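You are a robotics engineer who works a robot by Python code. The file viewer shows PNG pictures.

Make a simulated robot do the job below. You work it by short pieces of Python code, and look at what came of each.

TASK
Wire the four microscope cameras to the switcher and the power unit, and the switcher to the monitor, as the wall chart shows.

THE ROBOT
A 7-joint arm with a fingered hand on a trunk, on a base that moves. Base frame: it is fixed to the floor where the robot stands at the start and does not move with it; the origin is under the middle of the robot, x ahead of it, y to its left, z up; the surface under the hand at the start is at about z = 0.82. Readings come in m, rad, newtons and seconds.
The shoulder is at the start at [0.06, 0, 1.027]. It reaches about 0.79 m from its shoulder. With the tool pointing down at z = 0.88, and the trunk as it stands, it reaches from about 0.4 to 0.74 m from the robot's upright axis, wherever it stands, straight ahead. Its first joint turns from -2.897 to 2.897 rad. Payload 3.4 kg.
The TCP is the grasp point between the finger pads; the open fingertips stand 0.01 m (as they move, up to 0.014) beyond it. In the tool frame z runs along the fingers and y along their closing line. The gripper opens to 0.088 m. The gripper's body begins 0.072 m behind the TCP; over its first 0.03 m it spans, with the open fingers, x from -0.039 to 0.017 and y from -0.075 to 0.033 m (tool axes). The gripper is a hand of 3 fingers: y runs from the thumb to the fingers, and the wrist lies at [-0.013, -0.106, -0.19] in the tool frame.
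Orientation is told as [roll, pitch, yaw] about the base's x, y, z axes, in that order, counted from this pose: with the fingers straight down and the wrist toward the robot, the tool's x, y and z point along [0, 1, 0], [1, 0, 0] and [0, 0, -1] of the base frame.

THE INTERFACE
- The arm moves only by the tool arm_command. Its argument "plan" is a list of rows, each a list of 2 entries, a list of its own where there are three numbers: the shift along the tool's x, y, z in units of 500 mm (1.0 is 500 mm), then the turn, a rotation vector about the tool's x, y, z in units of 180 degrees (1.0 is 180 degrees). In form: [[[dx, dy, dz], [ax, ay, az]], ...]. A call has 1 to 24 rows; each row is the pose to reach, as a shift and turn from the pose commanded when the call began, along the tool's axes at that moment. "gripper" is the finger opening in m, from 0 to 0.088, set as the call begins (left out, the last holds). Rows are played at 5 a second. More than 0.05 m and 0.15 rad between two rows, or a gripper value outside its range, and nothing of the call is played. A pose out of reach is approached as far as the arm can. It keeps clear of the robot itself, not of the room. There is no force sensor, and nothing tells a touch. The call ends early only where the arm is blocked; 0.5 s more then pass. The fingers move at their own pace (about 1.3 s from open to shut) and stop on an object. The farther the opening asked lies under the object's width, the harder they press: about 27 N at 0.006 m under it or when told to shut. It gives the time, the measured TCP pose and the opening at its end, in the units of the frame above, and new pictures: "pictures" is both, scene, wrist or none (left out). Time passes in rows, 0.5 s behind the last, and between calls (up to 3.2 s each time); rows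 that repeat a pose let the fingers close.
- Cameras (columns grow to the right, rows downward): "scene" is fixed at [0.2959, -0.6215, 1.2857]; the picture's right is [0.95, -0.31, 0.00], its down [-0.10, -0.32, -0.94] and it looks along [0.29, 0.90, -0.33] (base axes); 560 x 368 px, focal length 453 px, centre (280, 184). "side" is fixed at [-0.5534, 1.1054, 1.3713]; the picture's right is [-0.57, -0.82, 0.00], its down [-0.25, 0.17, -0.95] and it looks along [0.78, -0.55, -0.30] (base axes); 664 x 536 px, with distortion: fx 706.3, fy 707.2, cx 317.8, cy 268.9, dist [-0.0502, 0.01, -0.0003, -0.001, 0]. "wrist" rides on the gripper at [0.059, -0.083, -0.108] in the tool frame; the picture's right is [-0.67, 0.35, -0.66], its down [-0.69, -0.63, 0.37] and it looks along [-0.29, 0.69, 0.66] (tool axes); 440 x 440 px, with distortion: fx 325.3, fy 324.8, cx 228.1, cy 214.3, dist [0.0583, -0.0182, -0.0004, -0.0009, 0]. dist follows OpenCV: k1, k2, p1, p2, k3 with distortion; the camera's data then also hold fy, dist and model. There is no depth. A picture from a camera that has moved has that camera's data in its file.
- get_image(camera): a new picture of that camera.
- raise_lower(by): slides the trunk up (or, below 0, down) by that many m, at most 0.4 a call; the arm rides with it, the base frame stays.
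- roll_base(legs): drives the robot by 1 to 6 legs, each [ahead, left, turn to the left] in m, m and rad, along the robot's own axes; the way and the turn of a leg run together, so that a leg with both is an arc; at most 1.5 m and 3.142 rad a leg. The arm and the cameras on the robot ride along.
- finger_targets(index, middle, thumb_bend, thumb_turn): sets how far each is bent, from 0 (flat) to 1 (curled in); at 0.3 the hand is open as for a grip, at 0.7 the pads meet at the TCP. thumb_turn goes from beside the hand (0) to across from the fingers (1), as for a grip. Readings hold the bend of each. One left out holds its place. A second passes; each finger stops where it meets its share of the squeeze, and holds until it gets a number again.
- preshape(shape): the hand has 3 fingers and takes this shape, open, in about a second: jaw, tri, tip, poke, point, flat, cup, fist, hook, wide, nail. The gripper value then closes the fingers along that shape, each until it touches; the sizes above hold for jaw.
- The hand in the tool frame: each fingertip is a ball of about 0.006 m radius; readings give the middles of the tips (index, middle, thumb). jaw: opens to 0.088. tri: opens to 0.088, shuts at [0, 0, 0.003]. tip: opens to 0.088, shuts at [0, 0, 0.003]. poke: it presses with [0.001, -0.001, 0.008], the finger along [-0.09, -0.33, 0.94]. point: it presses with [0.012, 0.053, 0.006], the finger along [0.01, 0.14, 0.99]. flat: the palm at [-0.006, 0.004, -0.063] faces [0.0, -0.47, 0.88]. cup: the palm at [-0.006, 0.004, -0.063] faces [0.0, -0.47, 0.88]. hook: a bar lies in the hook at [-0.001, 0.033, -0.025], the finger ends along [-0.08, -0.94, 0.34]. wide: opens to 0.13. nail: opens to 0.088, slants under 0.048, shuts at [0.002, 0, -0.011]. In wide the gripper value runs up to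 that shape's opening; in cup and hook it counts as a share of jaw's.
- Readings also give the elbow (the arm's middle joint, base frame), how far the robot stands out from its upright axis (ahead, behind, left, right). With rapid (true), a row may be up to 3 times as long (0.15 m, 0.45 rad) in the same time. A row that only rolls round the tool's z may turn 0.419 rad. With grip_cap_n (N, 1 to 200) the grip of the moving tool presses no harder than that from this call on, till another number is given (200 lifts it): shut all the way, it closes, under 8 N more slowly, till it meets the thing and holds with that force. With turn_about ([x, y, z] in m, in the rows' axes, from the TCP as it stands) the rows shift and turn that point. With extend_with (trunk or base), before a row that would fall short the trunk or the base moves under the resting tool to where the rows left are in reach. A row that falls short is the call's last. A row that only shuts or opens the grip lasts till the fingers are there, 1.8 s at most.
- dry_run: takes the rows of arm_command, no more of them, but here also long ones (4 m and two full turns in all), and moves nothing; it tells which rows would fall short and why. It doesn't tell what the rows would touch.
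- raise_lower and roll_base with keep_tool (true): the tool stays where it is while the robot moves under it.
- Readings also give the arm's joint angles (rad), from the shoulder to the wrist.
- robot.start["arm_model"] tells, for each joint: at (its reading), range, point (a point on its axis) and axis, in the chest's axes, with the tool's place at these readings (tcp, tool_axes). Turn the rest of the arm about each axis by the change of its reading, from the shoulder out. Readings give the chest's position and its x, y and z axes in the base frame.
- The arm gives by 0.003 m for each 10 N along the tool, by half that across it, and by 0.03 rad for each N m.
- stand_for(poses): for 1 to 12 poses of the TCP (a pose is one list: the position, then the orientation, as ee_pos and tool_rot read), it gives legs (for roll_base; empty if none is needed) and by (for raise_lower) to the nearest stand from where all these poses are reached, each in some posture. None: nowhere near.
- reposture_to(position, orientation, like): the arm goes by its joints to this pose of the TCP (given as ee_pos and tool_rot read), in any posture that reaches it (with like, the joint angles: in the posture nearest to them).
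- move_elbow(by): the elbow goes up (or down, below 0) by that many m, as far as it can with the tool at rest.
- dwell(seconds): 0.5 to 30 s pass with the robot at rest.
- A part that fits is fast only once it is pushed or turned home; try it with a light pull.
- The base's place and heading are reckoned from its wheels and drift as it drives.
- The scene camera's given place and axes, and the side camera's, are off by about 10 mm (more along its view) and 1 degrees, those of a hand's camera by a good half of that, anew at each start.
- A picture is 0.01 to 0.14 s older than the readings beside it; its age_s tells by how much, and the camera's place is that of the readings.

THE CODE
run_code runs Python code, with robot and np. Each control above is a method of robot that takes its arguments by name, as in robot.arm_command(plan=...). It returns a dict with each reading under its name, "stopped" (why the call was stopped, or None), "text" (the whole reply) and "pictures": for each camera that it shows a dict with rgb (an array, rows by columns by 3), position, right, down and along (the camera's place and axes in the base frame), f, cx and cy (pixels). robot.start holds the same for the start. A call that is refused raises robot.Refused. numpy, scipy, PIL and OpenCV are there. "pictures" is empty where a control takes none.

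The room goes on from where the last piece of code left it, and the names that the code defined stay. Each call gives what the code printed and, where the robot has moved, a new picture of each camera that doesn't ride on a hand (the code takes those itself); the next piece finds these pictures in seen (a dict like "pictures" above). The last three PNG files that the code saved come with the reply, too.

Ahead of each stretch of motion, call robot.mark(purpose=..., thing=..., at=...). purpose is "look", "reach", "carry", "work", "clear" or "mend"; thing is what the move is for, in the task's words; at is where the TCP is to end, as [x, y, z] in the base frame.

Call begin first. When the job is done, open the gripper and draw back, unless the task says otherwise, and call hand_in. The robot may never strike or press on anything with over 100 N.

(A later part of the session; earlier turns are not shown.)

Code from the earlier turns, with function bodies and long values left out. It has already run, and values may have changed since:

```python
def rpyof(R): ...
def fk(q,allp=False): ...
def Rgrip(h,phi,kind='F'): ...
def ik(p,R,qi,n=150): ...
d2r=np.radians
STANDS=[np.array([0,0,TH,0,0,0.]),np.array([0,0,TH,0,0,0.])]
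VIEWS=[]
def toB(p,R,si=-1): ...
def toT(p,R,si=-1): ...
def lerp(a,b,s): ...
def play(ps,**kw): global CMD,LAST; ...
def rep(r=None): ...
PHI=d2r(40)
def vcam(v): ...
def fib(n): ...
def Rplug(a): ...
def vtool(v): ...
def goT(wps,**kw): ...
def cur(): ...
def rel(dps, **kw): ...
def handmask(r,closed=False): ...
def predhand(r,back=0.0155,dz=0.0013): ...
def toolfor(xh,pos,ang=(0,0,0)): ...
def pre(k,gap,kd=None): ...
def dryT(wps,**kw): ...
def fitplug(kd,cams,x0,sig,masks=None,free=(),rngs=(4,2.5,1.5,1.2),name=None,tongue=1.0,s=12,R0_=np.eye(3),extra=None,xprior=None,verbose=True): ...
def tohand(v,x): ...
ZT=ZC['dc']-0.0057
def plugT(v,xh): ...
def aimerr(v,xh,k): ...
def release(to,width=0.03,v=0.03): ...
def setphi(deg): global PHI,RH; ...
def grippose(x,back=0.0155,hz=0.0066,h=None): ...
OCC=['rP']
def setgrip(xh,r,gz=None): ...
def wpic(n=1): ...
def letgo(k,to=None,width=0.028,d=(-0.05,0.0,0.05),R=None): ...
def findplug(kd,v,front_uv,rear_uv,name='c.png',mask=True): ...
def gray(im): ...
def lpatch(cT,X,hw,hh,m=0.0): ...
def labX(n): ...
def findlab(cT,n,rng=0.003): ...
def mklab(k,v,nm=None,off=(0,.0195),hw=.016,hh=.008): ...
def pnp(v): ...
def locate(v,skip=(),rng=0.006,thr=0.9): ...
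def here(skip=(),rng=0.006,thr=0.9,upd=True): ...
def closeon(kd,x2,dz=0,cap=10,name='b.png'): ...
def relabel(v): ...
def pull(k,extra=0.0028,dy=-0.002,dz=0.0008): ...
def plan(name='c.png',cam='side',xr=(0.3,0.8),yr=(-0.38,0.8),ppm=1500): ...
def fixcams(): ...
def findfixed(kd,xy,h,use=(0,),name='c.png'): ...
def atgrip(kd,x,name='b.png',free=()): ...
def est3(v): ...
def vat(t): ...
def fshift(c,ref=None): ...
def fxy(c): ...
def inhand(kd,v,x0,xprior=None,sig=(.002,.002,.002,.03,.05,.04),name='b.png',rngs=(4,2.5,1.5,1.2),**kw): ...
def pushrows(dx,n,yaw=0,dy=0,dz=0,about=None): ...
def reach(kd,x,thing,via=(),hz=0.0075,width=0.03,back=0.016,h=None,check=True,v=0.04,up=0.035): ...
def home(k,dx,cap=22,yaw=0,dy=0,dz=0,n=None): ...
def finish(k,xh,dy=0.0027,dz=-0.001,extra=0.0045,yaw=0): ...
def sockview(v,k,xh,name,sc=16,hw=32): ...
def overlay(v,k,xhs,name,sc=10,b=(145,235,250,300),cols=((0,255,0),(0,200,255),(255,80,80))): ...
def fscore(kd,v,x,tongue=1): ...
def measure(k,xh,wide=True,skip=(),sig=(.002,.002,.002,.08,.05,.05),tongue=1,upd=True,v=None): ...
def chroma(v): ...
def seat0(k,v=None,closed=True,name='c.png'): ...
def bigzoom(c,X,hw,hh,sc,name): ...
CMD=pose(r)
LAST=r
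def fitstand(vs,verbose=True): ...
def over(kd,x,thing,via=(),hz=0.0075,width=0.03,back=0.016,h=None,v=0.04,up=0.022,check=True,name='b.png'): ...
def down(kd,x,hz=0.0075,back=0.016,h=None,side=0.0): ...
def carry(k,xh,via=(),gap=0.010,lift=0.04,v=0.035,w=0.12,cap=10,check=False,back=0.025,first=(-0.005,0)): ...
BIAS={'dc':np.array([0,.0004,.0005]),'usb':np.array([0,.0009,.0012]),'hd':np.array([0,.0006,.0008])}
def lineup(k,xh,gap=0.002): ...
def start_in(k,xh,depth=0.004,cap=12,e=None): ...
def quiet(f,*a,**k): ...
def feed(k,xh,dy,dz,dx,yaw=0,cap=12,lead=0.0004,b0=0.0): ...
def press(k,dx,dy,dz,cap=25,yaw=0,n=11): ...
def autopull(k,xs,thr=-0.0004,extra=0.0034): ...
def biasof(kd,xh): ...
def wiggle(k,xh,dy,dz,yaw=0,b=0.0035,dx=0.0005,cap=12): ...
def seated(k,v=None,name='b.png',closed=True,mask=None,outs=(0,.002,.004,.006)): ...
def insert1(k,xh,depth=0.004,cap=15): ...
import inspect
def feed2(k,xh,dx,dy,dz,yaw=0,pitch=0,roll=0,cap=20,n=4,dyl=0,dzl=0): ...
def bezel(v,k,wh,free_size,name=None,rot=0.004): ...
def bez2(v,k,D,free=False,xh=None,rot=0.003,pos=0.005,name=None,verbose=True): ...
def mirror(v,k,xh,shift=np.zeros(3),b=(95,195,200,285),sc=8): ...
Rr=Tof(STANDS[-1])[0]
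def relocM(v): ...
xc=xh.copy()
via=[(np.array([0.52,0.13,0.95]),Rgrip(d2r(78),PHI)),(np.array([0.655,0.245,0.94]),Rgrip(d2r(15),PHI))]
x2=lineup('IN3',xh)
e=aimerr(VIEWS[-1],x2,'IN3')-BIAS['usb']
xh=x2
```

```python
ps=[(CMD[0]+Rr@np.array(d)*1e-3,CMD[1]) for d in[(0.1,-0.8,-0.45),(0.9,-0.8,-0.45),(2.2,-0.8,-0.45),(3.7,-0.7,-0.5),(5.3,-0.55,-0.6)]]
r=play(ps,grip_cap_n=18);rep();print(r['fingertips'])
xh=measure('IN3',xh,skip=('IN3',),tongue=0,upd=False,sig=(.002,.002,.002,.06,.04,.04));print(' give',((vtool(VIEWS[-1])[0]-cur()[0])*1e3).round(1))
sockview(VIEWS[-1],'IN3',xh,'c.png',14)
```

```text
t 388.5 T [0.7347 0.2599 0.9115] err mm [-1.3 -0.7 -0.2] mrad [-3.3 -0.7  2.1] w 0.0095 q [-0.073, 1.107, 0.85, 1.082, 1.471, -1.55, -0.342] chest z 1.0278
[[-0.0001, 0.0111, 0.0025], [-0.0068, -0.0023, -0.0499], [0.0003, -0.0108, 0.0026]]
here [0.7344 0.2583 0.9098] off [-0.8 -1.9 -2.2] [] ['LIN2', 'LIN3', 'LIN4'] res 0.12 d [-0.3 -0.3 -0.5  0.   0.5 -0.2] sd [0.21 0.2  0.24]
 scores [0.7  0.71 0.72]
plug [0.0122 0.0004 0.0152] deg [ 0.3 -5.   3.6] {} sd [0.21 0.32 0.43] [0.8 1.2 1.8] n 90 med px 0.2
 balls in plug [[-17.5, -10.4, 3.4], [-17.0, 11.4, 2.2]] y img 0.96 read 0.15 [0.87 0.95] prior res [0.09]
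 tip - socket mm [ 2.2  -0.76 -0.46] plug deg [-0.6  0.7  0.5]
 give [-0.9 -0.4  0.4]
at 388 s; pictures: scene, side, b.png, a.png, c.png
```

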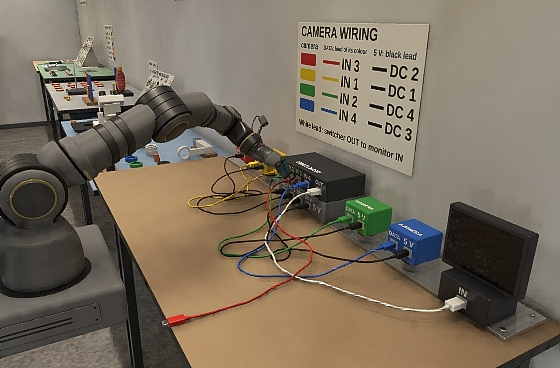

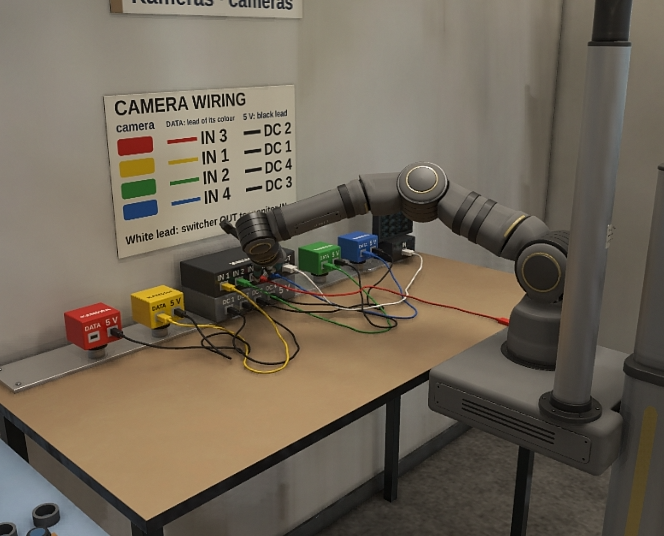

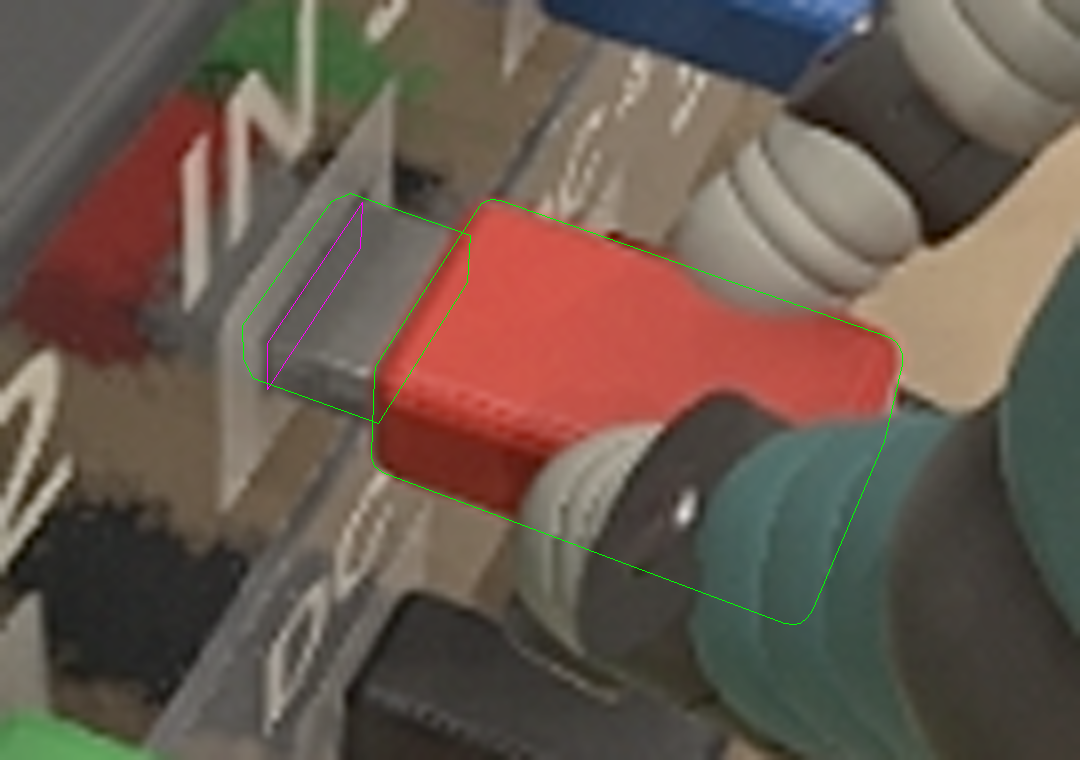

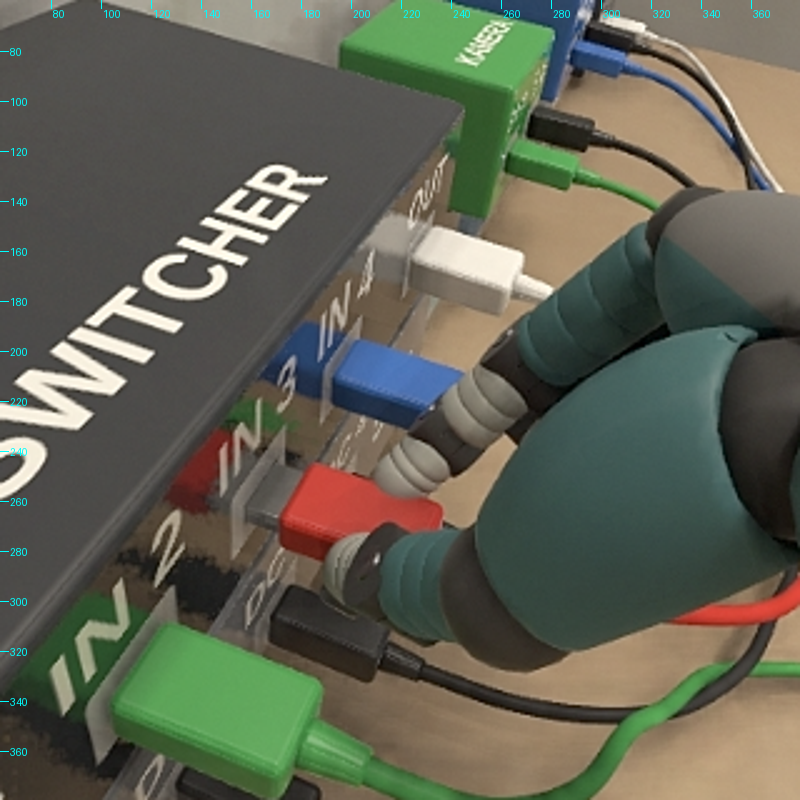

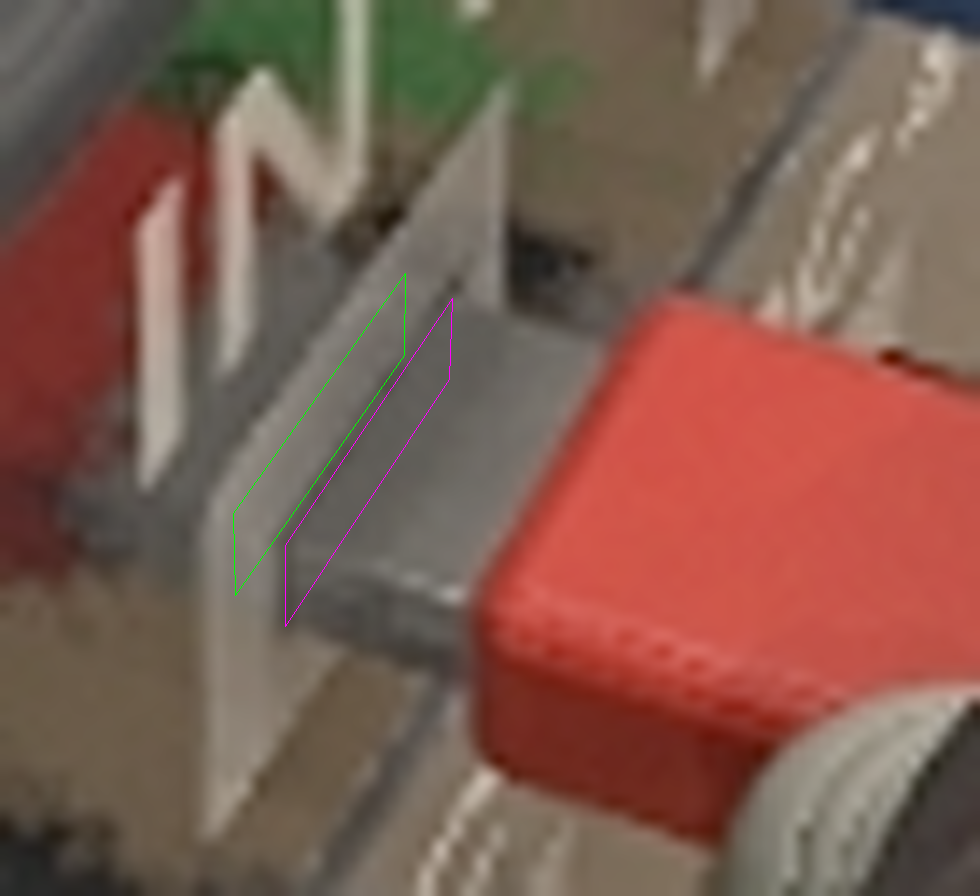

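```python
xs=press('IN3',0.0071+0.0056,dy=0.0016,dz=-0.0011)
xs=autopull('IN3',xs,extra=0.004)
```

```text
t 390.9 T [0.7434 0.2619 0.9115] err mm [-5.3 -0.3  0.9] mrad [-4.2  1.4  0. ] w 0.009 q [-0.106, 1.145, 0.84, 0.986, 1.466, -1.546, -0.391] chest z 1.0271
[[0.0004, 0.0124, 0.0026], [-0.0068, -0.0023, -0.0499], [-0.0007, -0.0087, 0.0015]]
here [0.7435 0.2596 0.9102] off [-0.8 -1.9 -2.2] [] ['LIN2', 'LIN3', 'LIN4'] res 0.16 d [ 0.1 -0.6  0.7 -0.8 -1.4  1.4] sd [0.21 0.22 0.3 ]
 tips - socket [[-14.8, -10.9, 4.0], [-16.0, 10.2, 3.0]] give [-4.4 -0.7  1.9]
 seat IN3 face - panel mm [-0.02  0.01  0.04] deg [0.7 0.8 1.7] score 0.92
t 391.9 T [0.7412 0.2617 0.9113] err mm [ 0.8  0.2 -0.8] mrad [-2.3 -0.7  4.1] w 0.0098 q [-0.087, 1.122, 0.845, 1.04, 1.468, -1.545, -0.365] chest z 1.0275
[[0.0004, 0.0124, 0.0026], [-0.0068, -0.0023, -0.0499], [0.0009, -0.0107, 0.0017]]
here [0.7408 0.2591 0.9098] off [-0.8 -1.9 -2.2] [] ['LIN2', 'LIN3', 'LIN4'] res 0.12 d [-1.   0.3 -0.   0.4  0.3  0.8] sd [0.2  0.21 0.27]
 seat IN3 face - panel mm [ 0.05 -0.1  -0.23] deg [-0.8  0.3  0.9] score 0.98
PULLED give [ 1.3 -0.5 -0.1]
at 392 s; pictures: scene, side, a.png, b.png
```

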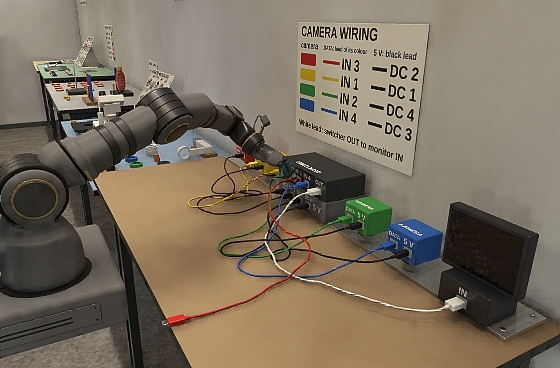

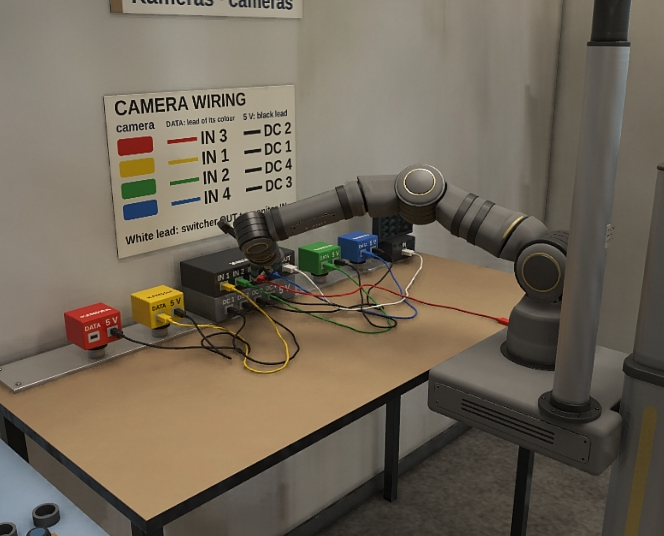

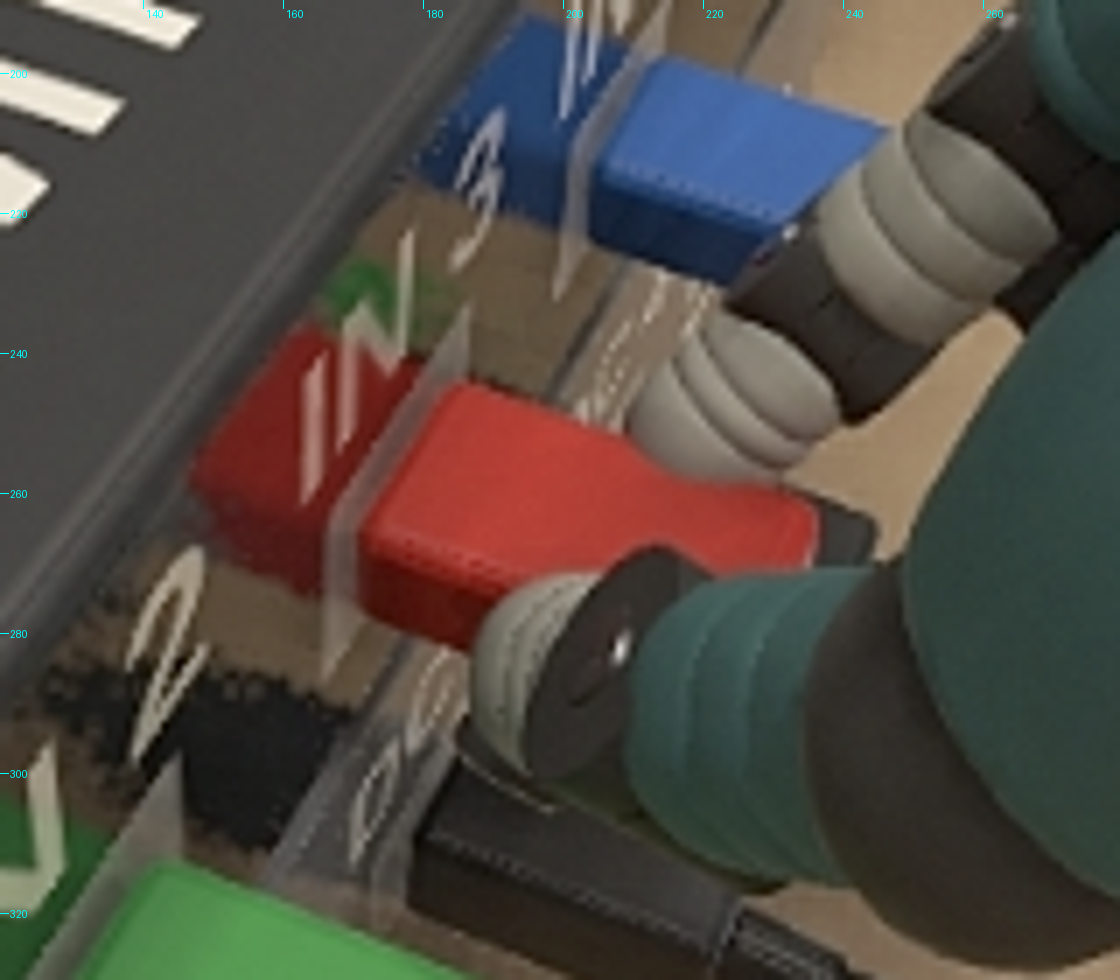

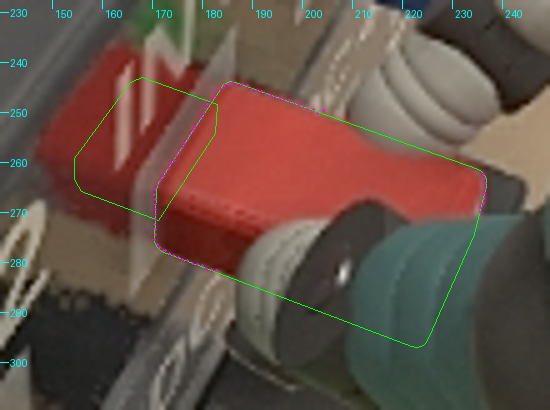

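```python
plan('a.png','scene',xr=(0.28,0.78),yr=(-0.25,0.35),ppm=2000)
xRb=findfixed('usb',(0.326,-0.072),195,use=(1,),name='c.png')
print(STANDS[-1], LAST['robot x, y, heading'], LAST['stands out'])
```

```text
plug [ 0.325  -0.0762  0.8253] deg [211.5   0.    0. ] {} sd [0.84 0.9  0.2 ] [2.8 0.1 0.1] n 34 med px 0.17
[-0.0016  0.001   0.1797  0.      0.0001 -0.    ] [0.0688, 0.1351, 0.181] [0.658, 0.245, 0.312, 0.265]
at 392 s; pictures: a.png, c.png
```

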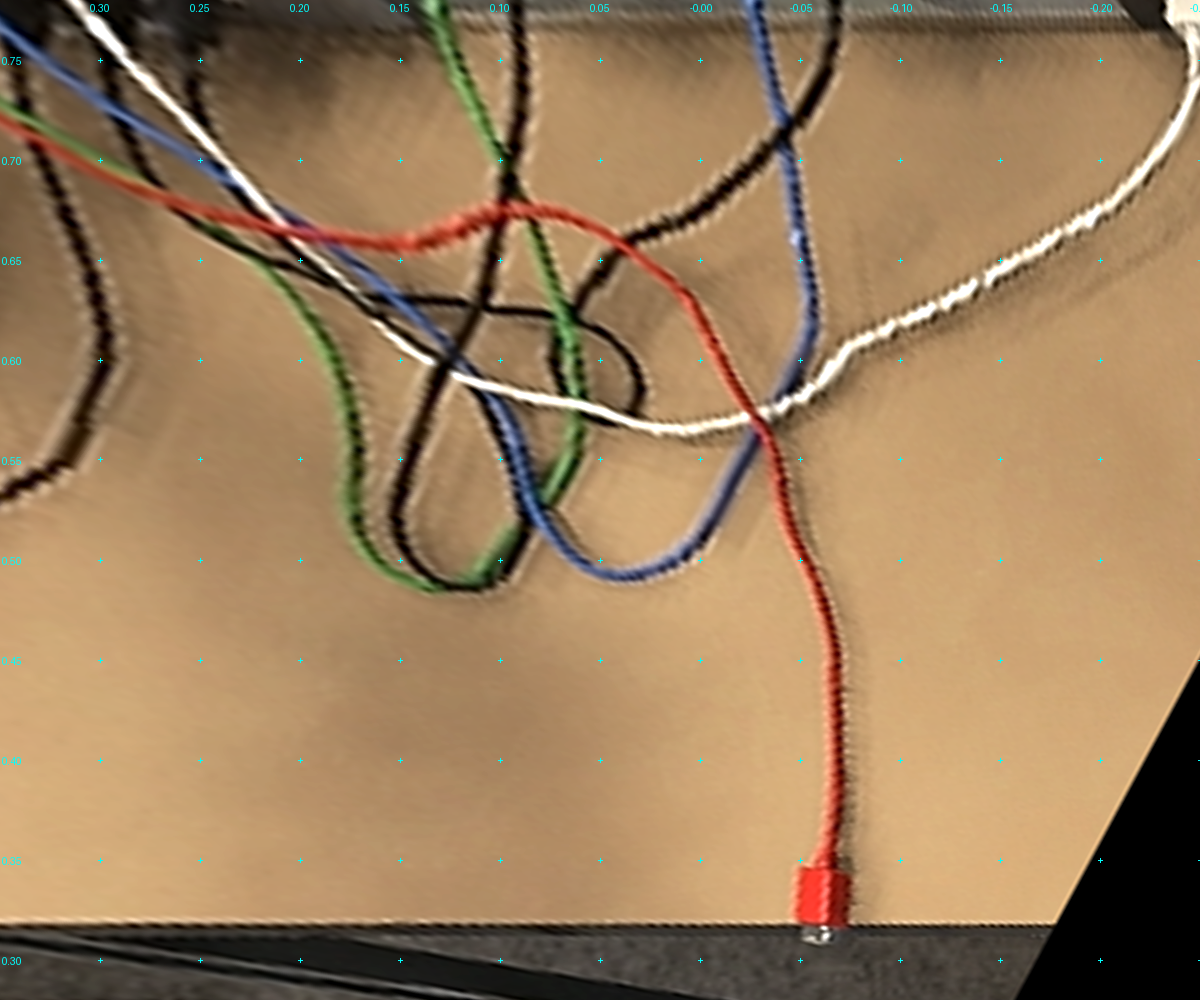

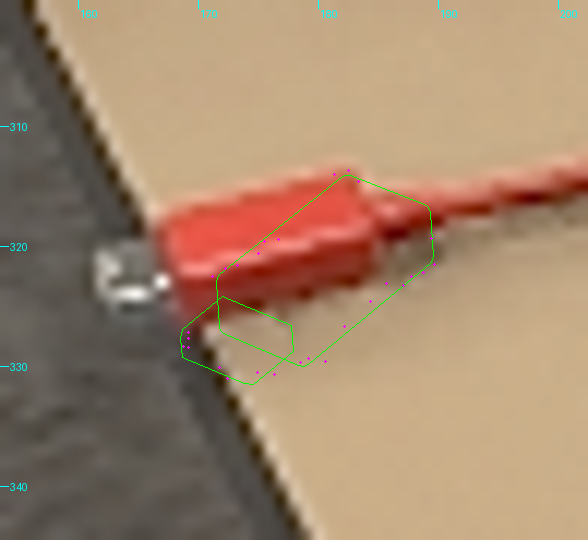

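```python
xRb=findfixed('usb',(0.318,-0.06),178,use=(1,),name='c.png')
import types
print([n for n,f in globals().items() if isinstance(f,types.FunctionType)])
AM=robot.start['arm_model'];print(AM)
print(LAST['joint angles'],LAST['chest position'],LAST['chest axes'],LAST['elbow'],LAST['trunk travel left (down, up)'])
```

```text
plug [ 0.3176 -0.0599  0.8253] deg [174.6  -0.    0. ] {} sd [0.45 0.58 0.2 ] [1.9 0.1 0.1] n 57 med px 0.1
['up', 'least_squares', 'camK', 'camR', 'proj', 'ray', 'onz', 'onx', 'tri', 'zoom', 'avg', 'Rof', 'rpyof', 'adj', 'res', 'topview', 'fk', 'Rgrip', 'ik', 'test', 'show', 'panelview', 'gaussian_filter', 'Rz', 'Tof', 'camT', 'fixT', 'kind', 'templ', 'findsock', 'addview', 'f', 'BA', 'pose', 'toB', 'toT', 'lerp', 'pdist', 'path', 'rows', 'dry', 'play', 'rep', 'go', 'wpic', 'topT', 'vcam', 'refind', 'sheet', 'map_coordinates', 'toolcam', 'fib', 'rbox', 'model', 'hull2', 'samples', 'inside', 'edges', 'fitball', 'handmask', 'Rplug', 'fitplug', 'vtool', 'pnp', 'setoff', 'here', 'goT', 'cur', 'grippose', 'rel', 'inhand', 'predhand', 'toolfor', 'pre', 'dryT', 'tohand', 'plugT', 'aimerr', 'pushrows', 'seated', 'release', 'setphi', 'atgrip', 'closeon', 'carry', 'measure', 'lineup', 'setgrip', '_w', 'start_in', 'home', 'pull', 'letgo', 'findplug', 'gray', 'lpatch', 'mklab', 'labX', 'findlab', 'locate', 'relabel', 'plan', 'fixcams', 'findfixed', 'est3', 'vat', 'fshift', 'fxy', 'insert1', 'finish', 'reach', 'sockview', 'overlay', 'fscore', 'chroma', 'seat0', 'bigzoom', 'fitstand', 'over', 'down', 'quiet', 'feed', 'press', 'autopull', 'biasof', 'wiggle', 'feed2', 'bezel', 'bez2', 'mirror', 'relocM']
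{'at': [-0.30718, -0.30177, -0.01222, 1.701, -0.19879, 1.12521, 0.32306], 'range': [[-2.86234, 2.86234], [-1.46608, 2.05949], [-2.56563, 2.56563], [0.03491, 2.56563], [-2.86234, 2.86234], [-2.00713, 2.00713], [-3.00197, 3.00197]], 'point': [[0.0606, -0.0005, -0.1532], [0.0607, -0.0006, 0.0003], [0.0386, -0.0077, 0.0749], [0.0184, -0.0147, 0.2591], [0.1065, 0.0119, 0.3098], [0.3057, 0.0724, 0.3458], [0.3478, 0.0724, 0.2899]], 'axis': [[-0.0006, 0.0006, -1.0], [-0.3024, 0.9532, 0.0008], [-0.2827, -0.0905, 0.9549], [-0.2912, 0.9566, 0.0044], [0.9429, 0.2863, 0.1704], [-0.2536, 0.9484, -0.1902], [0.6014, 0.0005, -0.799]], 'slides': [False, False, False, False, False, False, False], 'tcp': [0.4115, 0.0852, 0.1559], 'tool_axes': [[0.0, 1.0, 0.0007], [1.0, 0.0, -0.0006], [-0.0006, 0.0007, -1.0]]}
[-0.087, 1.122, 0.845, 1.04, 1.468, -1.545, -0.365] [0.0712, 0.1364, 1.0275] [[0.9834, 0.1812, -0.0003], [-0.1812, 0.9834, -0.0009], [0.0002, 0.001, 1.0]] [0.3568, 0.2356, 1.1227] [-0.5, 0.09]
at 392 s; pictures: c.png
```

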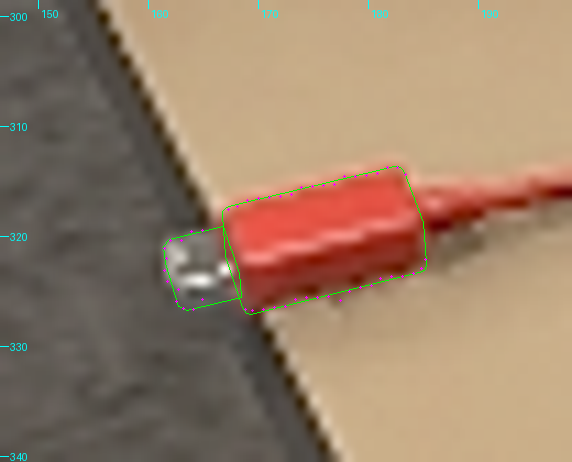

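```python
G=grippose(xRb,0.017,0.0076,None)
pB,RB=toB(*G)
print(robot.stand_for(poses=[list(pB)+list(rpyof(RB))])['text'])
c0=cur()
via=[(c0[0]+[-0.05,0,0.05],Rgrip(d2r(12),PHI)),(np.array([0.52,0.04,0.94]),Rgrip(d2r(95),PHI))]
dryT(via+[(G[0]+[0,0,0.024]-0.008*G[1][:,2],G[1]),G])
```

```text
legs: []
by: 0.0
24 every row is in reach
fingertips at the last pose, as now bent (base frame): [[0.338, 0.013, 0.829], [0.38, 0.002, 0.864], [0.34, -0.01, 0.83]]
at 392 s; pictures: scene, side
```

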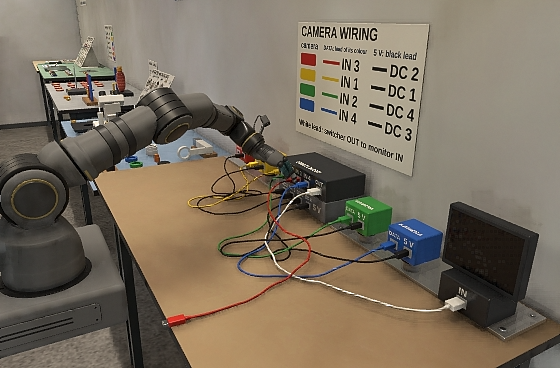

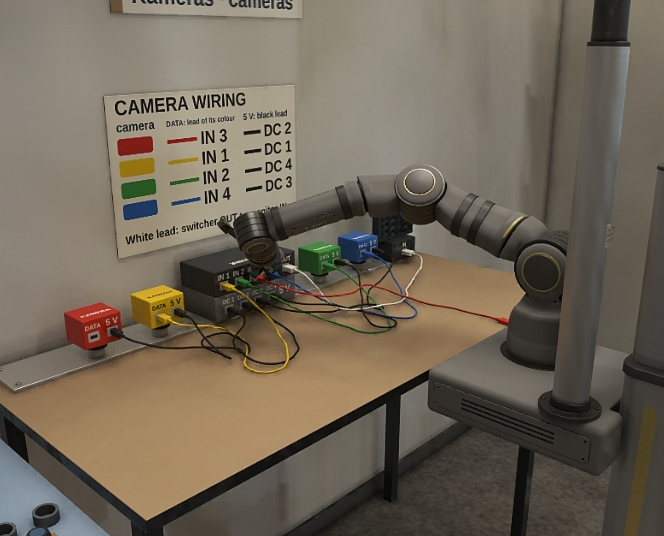

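```python
def tochest(pB,RB,r=None):
    r=r or LAST;A=np.array(r['chest axes']).T;return A.T@(pB-np.array(r['chest position'])),A.T@RB
pc,Rc=tochest(pB,RB);rng_=np.random.default_rng(0);sols=[]
for i in range(120):
    q,e=ik(pc,Rc,np.array([0.29,0.95,-0.64,1.63,0.97,1.73,-1.94])+rng_.normal(0,.6,7).clip(-1,1))
    if e<3e-4:
        el=np.array(LAST['chest axes']).T@fk(q,True)[2][3]+LAST['chest position'];sols.append(np.r_[q,toT(el,np.eye(3))[0]])
sols=np.array(sols);print(len(sols));print(sols[np.argsort(sols[:,2])][::max(1,len(sols)//16)].round(2))
```

```text
120
[[-0.09  1.38 -1.23  1.68  0.9   2.01 -2.77  0.42  0.11  1.07]
 [-0.05  1.28 -1.14  1.68  0.82  1.94 -2.71  0.41  0.1   1.09]
 [-0.    1.19 -1.05  1.68  0.75  1.88 -2.65  0.41  0.09  1.11]
 [ 0.03  1.15 -1.    1.68  0.71  1.84 -2.61  0.4   0.08  1.12]
 [ 0.08  1.08 -0.92  1.68  0.66  1.8  -2.56  0.39  0.07  1.13]
 [ 0.11  1.05 -0.88  1.68  0.63  1.78 -2.53  0.39  0.07  1.14]
 [ 0.13  1.03 -0.84  1.68  0.6   1.77 -2.5   0.39  0.06  1.14]
 [ 0.17  1.   -0.79  1.68  0.57  1.75 -2.47  0.38  0.06  1.15]
 [ 0.22  0.96 -0.72  1.68  0.52  1.72 -2.43  0.37  0.05  1.16]
 [ 0.26  0.93 -0.65  1.68  0.48  1.7  -2.39  0.37  0.04  1.16]
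 [ 0.3   0.91 -0.61  1.68  0.46  1.69 -2.37  0.36  0.04  1.17]
 [ 0.34  0.89 -0.56  1.68  0.43  1.68 -2.34  0.36  0.03  1.17]
 [ 0.37  0.87 -0.51  1.68  0.4   1.66 -2.32  0.35  0.03  1.17]
 [ 0.42  0.85 -0.44  1.68  0.36  1.65 -2.28  0.35  0.02  1.18]
 [ 0.54  0.82 -0.29  1.68  0.28  1.62 -2.2   0.33  0.    1.18]
 [ 0.61  0.8  -0.21  1.68  0.24  1.61 -2.16  0.33 -0.01  1.18]
 [ 0.73  0.79 -0.06  1.68  0.16  1.6  -2.09  0.31 -0.02  1.19]
 [ 0.99  0.81  0.26  1.68 -0.    1.59 -1.93  0.28 -0.05  1.18]]
at 392 s; pictures: none, as the robot has not moved
```

```python
v=letgo('IN3',d=(-0.055,0.0,0.05),width=0.026,R=Rgrip(d2r(12),PHI))
for k in ('IN2','IN4','OUT','DC3','DC4'): seated(k,v,closed=False,outs=(0,.002),name=None)
xRb=findfixed('usb',xRb[:2],175,use=(1,),name='c.png')
```

```text
t 394.4 T [0.6843 0.2622 0.9622] err mm [-1.   0.8  0.1] mrad [ 2.4 -2.4  5.4] w 0.0246 q [0.236, 0.77, 1.028, 1.665, 1.454, -1.358, -0.19] chest z 1.027
here [0.6853 0.2601 0.9605] off [-0.1 -1.4 -1.5] [] ['LIN2', 'LIN3', 'LIN4', 'LOUT'] res 0.1 d [ 1.1  1.2 -0.4  0.7 -0.3  0.7] sd [0.34 0.29 0.28]
 seat IN3 face - panel mm [-0.15  0.17  0.01] deg [-0.1  1.3 -0.7] score 0.85
 seat IN2 face - panel mm [-0.5   0.25  0.  ] deg [-0.   1.1  0.9] score 0.68
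 seat IN4 face - panel mm [-0.14  0.02 -0.21] deg [ 0.9  0.5 -0.1] score 0.86
 seat OUT face - panel mm [-0.19  0.03  0.01] deg [ 1.  -2.3  1.2] score 0.87
 seat DC3 face - panel mm [-0.56 -0.    0.05] deg [-0.9  0.5  4.3] score 0.8
 seat DC4 face - panel mm [-0.22 -0.1  -0.07] deg [-0.5  0.7  0.5] score 0.94
plug [ 0.3176 -0.0599  0.8253] deg [174.7  -0.    0. ] {} sd [0.44 0.58 0.2 ] [1.9 0.1 0.1] n 57 med px 0.08
at 394 s; pictures: scene, side, a.png, b.png, c.png
```

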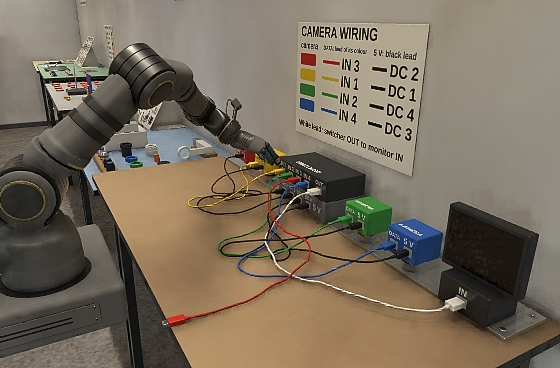

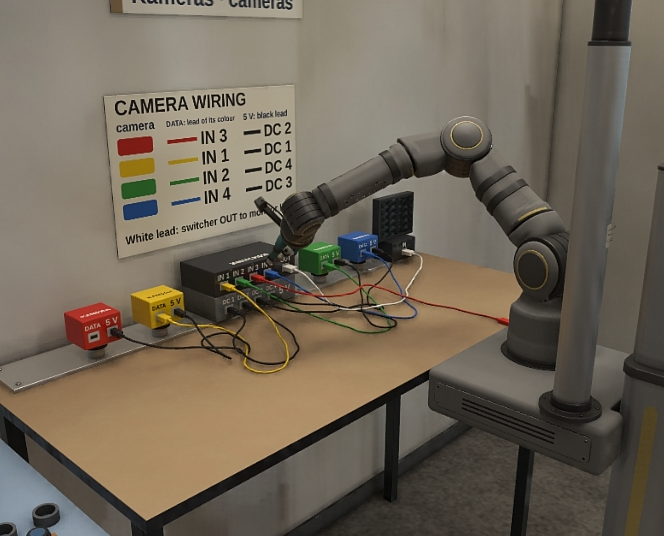

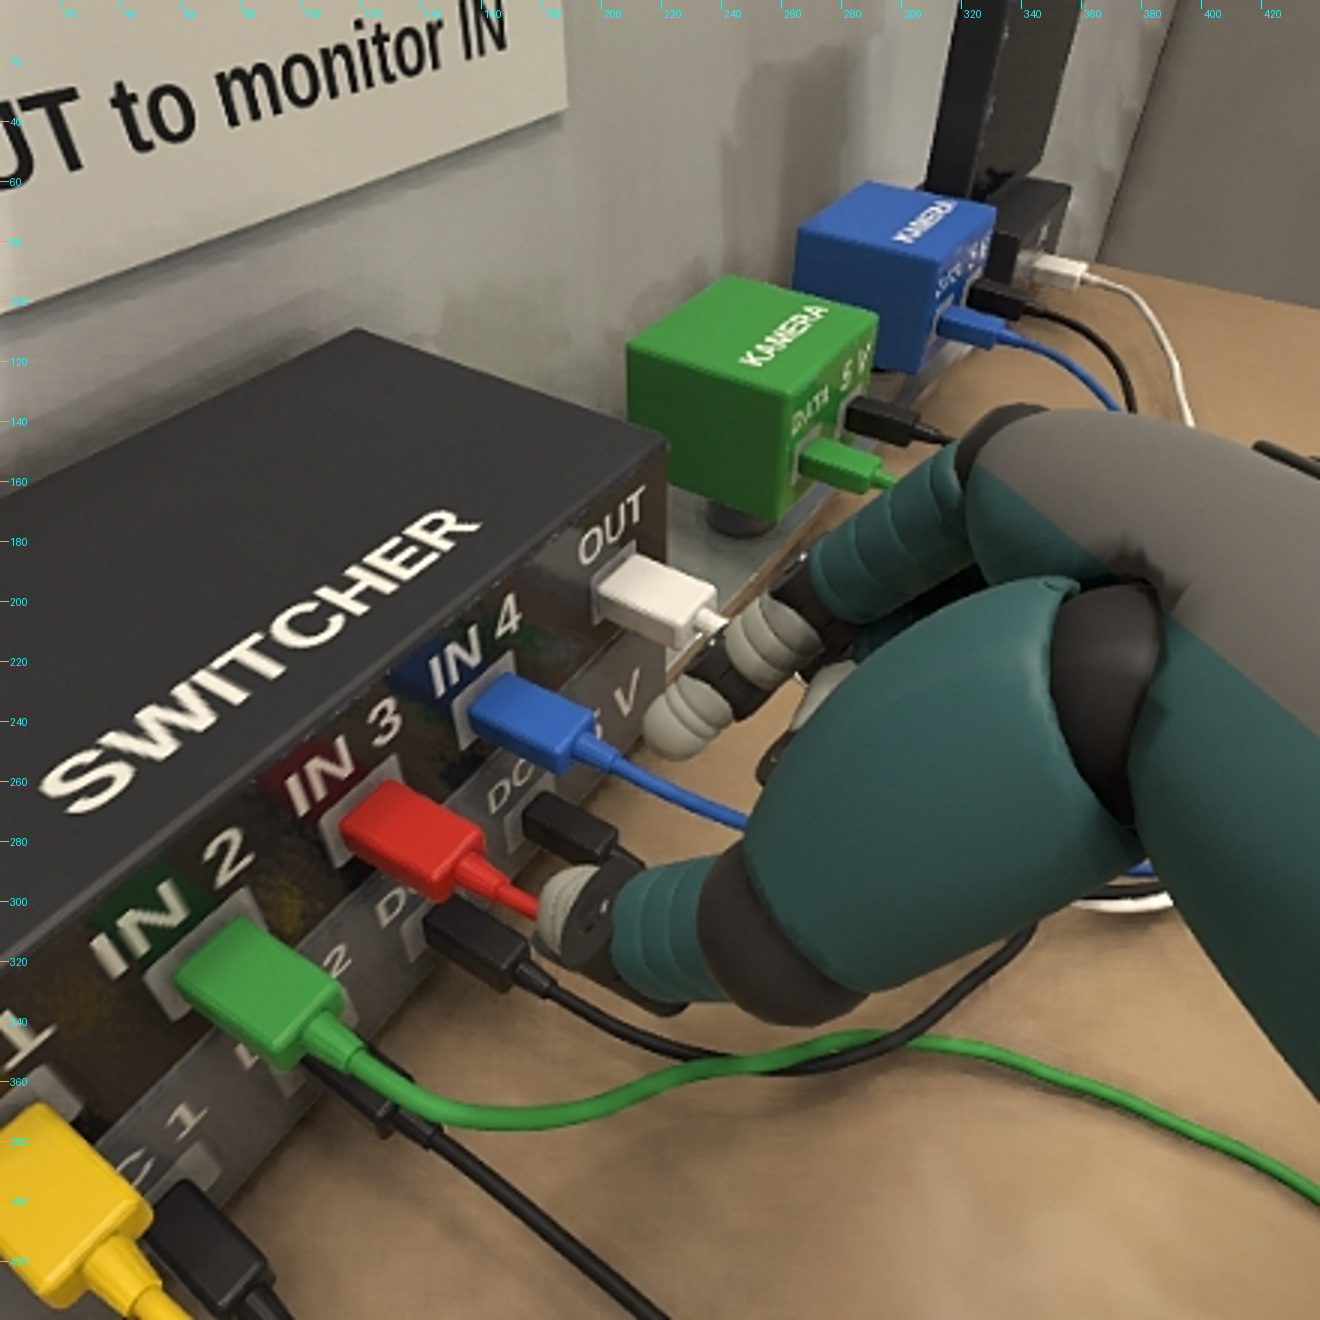

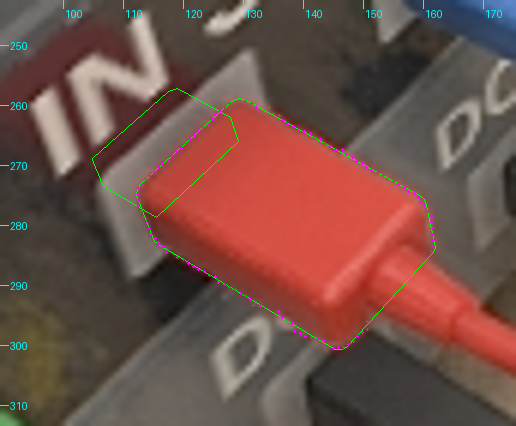

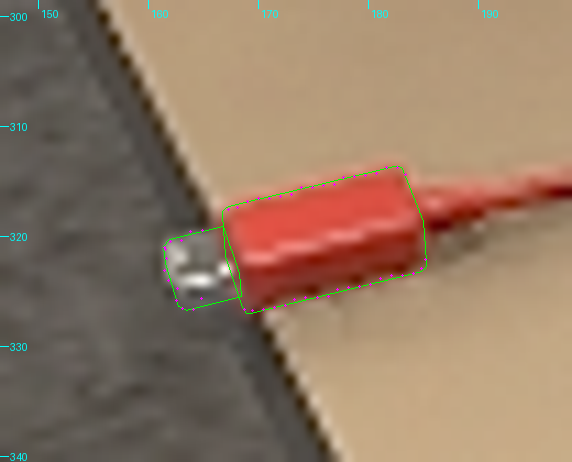

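```python
OFF=(np.array([-.0004,-.0020,-.0020]),np.eye(3))
via=[(np.array([0.53,0.04,0.95]),Rgrip(d2r(98),PHI))]
x1=over('usb',xRb,"red camera's DATA lead, second plug",via=via,width=0.03,hz=0.0078,back=0.017,up=0.02,check=True)
print(x1)
```

```text
23 every row is in reach
fingertips at the last pose, as now bent (base frame): [[0.336, 0.02, 0.828], [0.373, 0.001, 0.856], [0.34, -0.018, 0.829]]
t 400.3 T [ 0.3417 -0.0614  0.8567] err mm [-0.5 -1.3 -1.9] mrad [-0.4 -3.  -0.7] w 0.0279 q [1.52, 1.082, 1.026, 1.681, -0.426, 1.74, -1.466] chest z 1.0264
here [ 0.3423 -0.0619  0.8558] off [ 0.2 -1.8 -2.8] [] [] res 0 d [0. 0. 0. 0. 0. 0.] sd [0.8 0.8 0.8]
plug [ 0.3203 -0.059   0.8252] deg [168.4  -0.   -0. ] {} sd [0.11 0.15 0.2 ] [0.5 0.1 0.1] n 95 med px 0.33
[ 0.3203 -0.059   0.8252  2.9384 -0.     -0.0001]
at 400 s; pictures: scene, side, a.png, b.png
```

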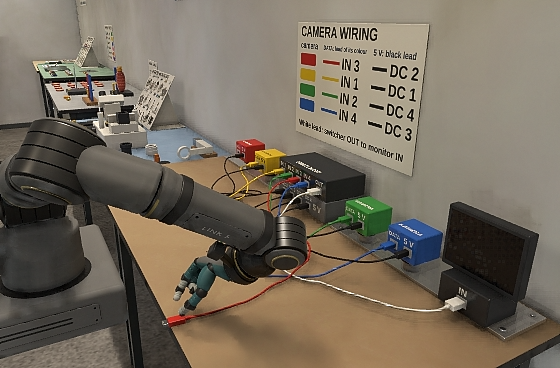

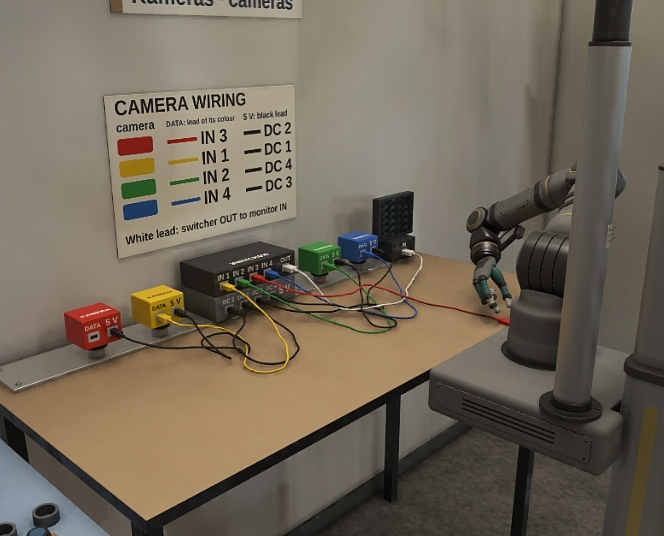

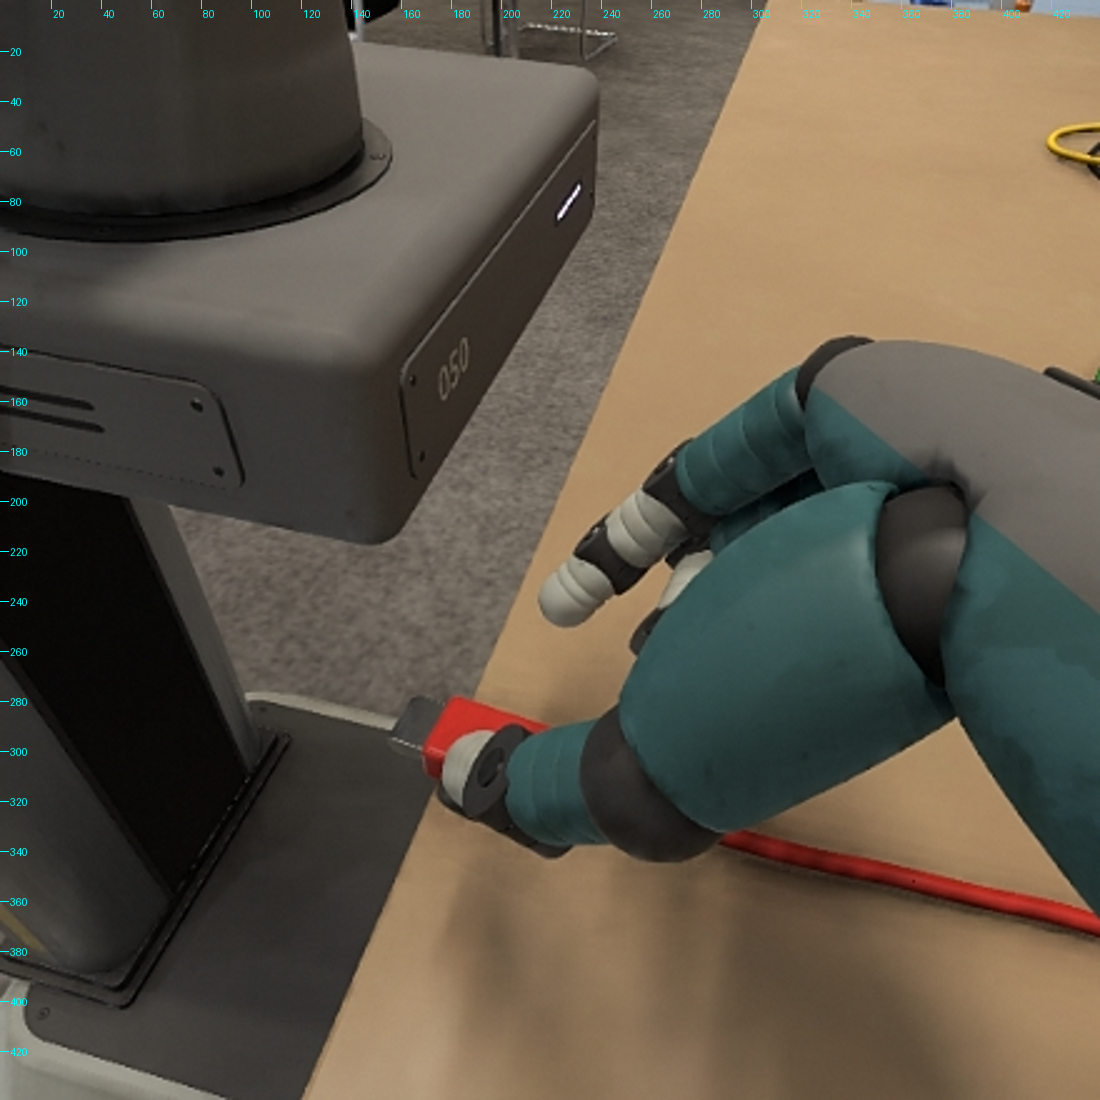

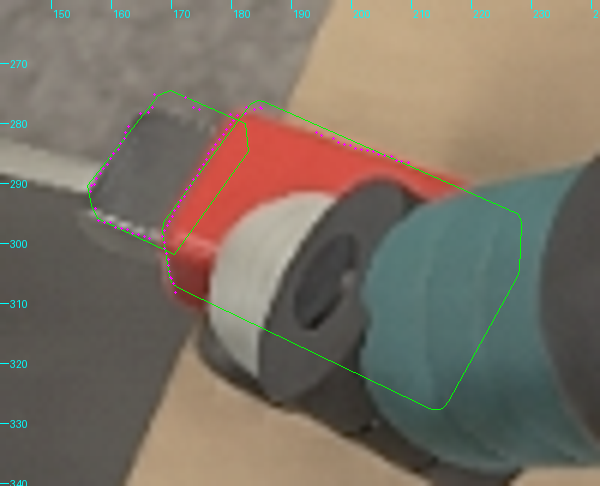

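```python
x1=fitplug('usb',[vcam(VIEWS[-1])],xRb[:6],[.003,.003,.0002,.04,.002,.002],[handmask(LAST)],name='b.png',rngs=(5,3,1.5,1.2),tongue=0)[0]
```

```text
plug [ 0.3198 -0.0607  0.8253] deg [174.8  -0.    0. ] {} sd [0.09 0.17 0.2 ] [0.6 0.1 0.1] n 75 med px 0.12
at 400 s; pictures: b.png
```

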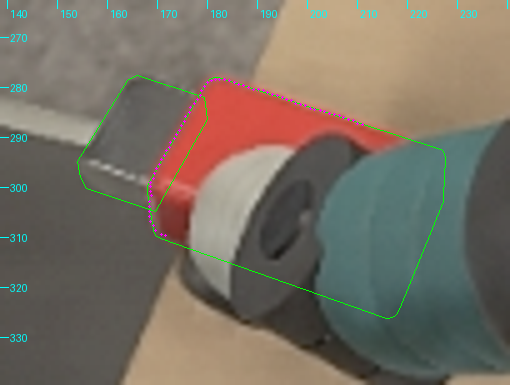

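```python
OFF=(np.array([.0002,-.0022,-.0022]),np.eye(3))
G=grippose(x1,0.017,0.0075,None);T1=toB(G[0]-OFF[0],G[1])
r=play([lerp(CMD,T1,s) for s in(0.45,0.85,1.0)]);rep()
v=here(skip=OCC)
x2=fitplug('usb',[vcam(v)],x1[:6],[.003,.003,.0002,.04,.002,.002],[handmask(LAST)],name='b.png',rngs=(5,3,1.5,1.2),tongue=0)[0]
p,R=vtool(v);B=p+np.array(LAST['fingertips'])[[0,2]]@R.T
print('balls in plug frame',((B-x2[:3])@Rplug(x2[3:6])*1e3).round(1).tolist(),'height',((B[:,2]-ZT)*1e3).round(1))
x3,_=fitplug('usb',[vcam(v)],x2[:6],[.003,.003,.003,.1,.002,.002],[handmask(LAST)],rngs=(1.5,1.2),tongue=0)
print('balls in plug frame',((B-x3[:3])@Rplug(x3[3:6])*1e3).round(1).tolist())
```

```text
t 401.2 T [ 0.3369 -0.0621  0.831 ] err mm [-1.5 -1.9 -1.5] mrad [-0.4 -3.  -1.6] w 0.0279 q [1.515, 1.14, 0.997, 1.677, -0.476, 1.703, -1.473] chest z 1.0264
here [ 0.3382 -0.0623  0.8298] off [-0.2 -2.1 -2.7] [] [] res 0 d [0. 0. 0. 0. 0. 0.] sd [0.8 0.8 0.8]
plug [ 0.3197 -0.06    0.8249] deg [173.9  -0.    0. ] {} sd [0.08 0.17 0.18] [0.4 0.1 0.1] n 135 med px 0.2
balls in plug frame [[-16.3, -21.1, 1.5], [-17.0, 21.7, 2.7]] height [5.7 6.9]
plug [ 0.3193 -0.059   0.8236] deg [174.1  -0.    0. ] {} sd [0.15 0.31 0.42] [0.3 0.1 0.1] n 135 med px 0.19
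balls in plug frame [[-16.9, -20.2, 2.8], [-17.4, 22.6, 4.0]]
at 401 s; pictures: scene, side, b.png
```

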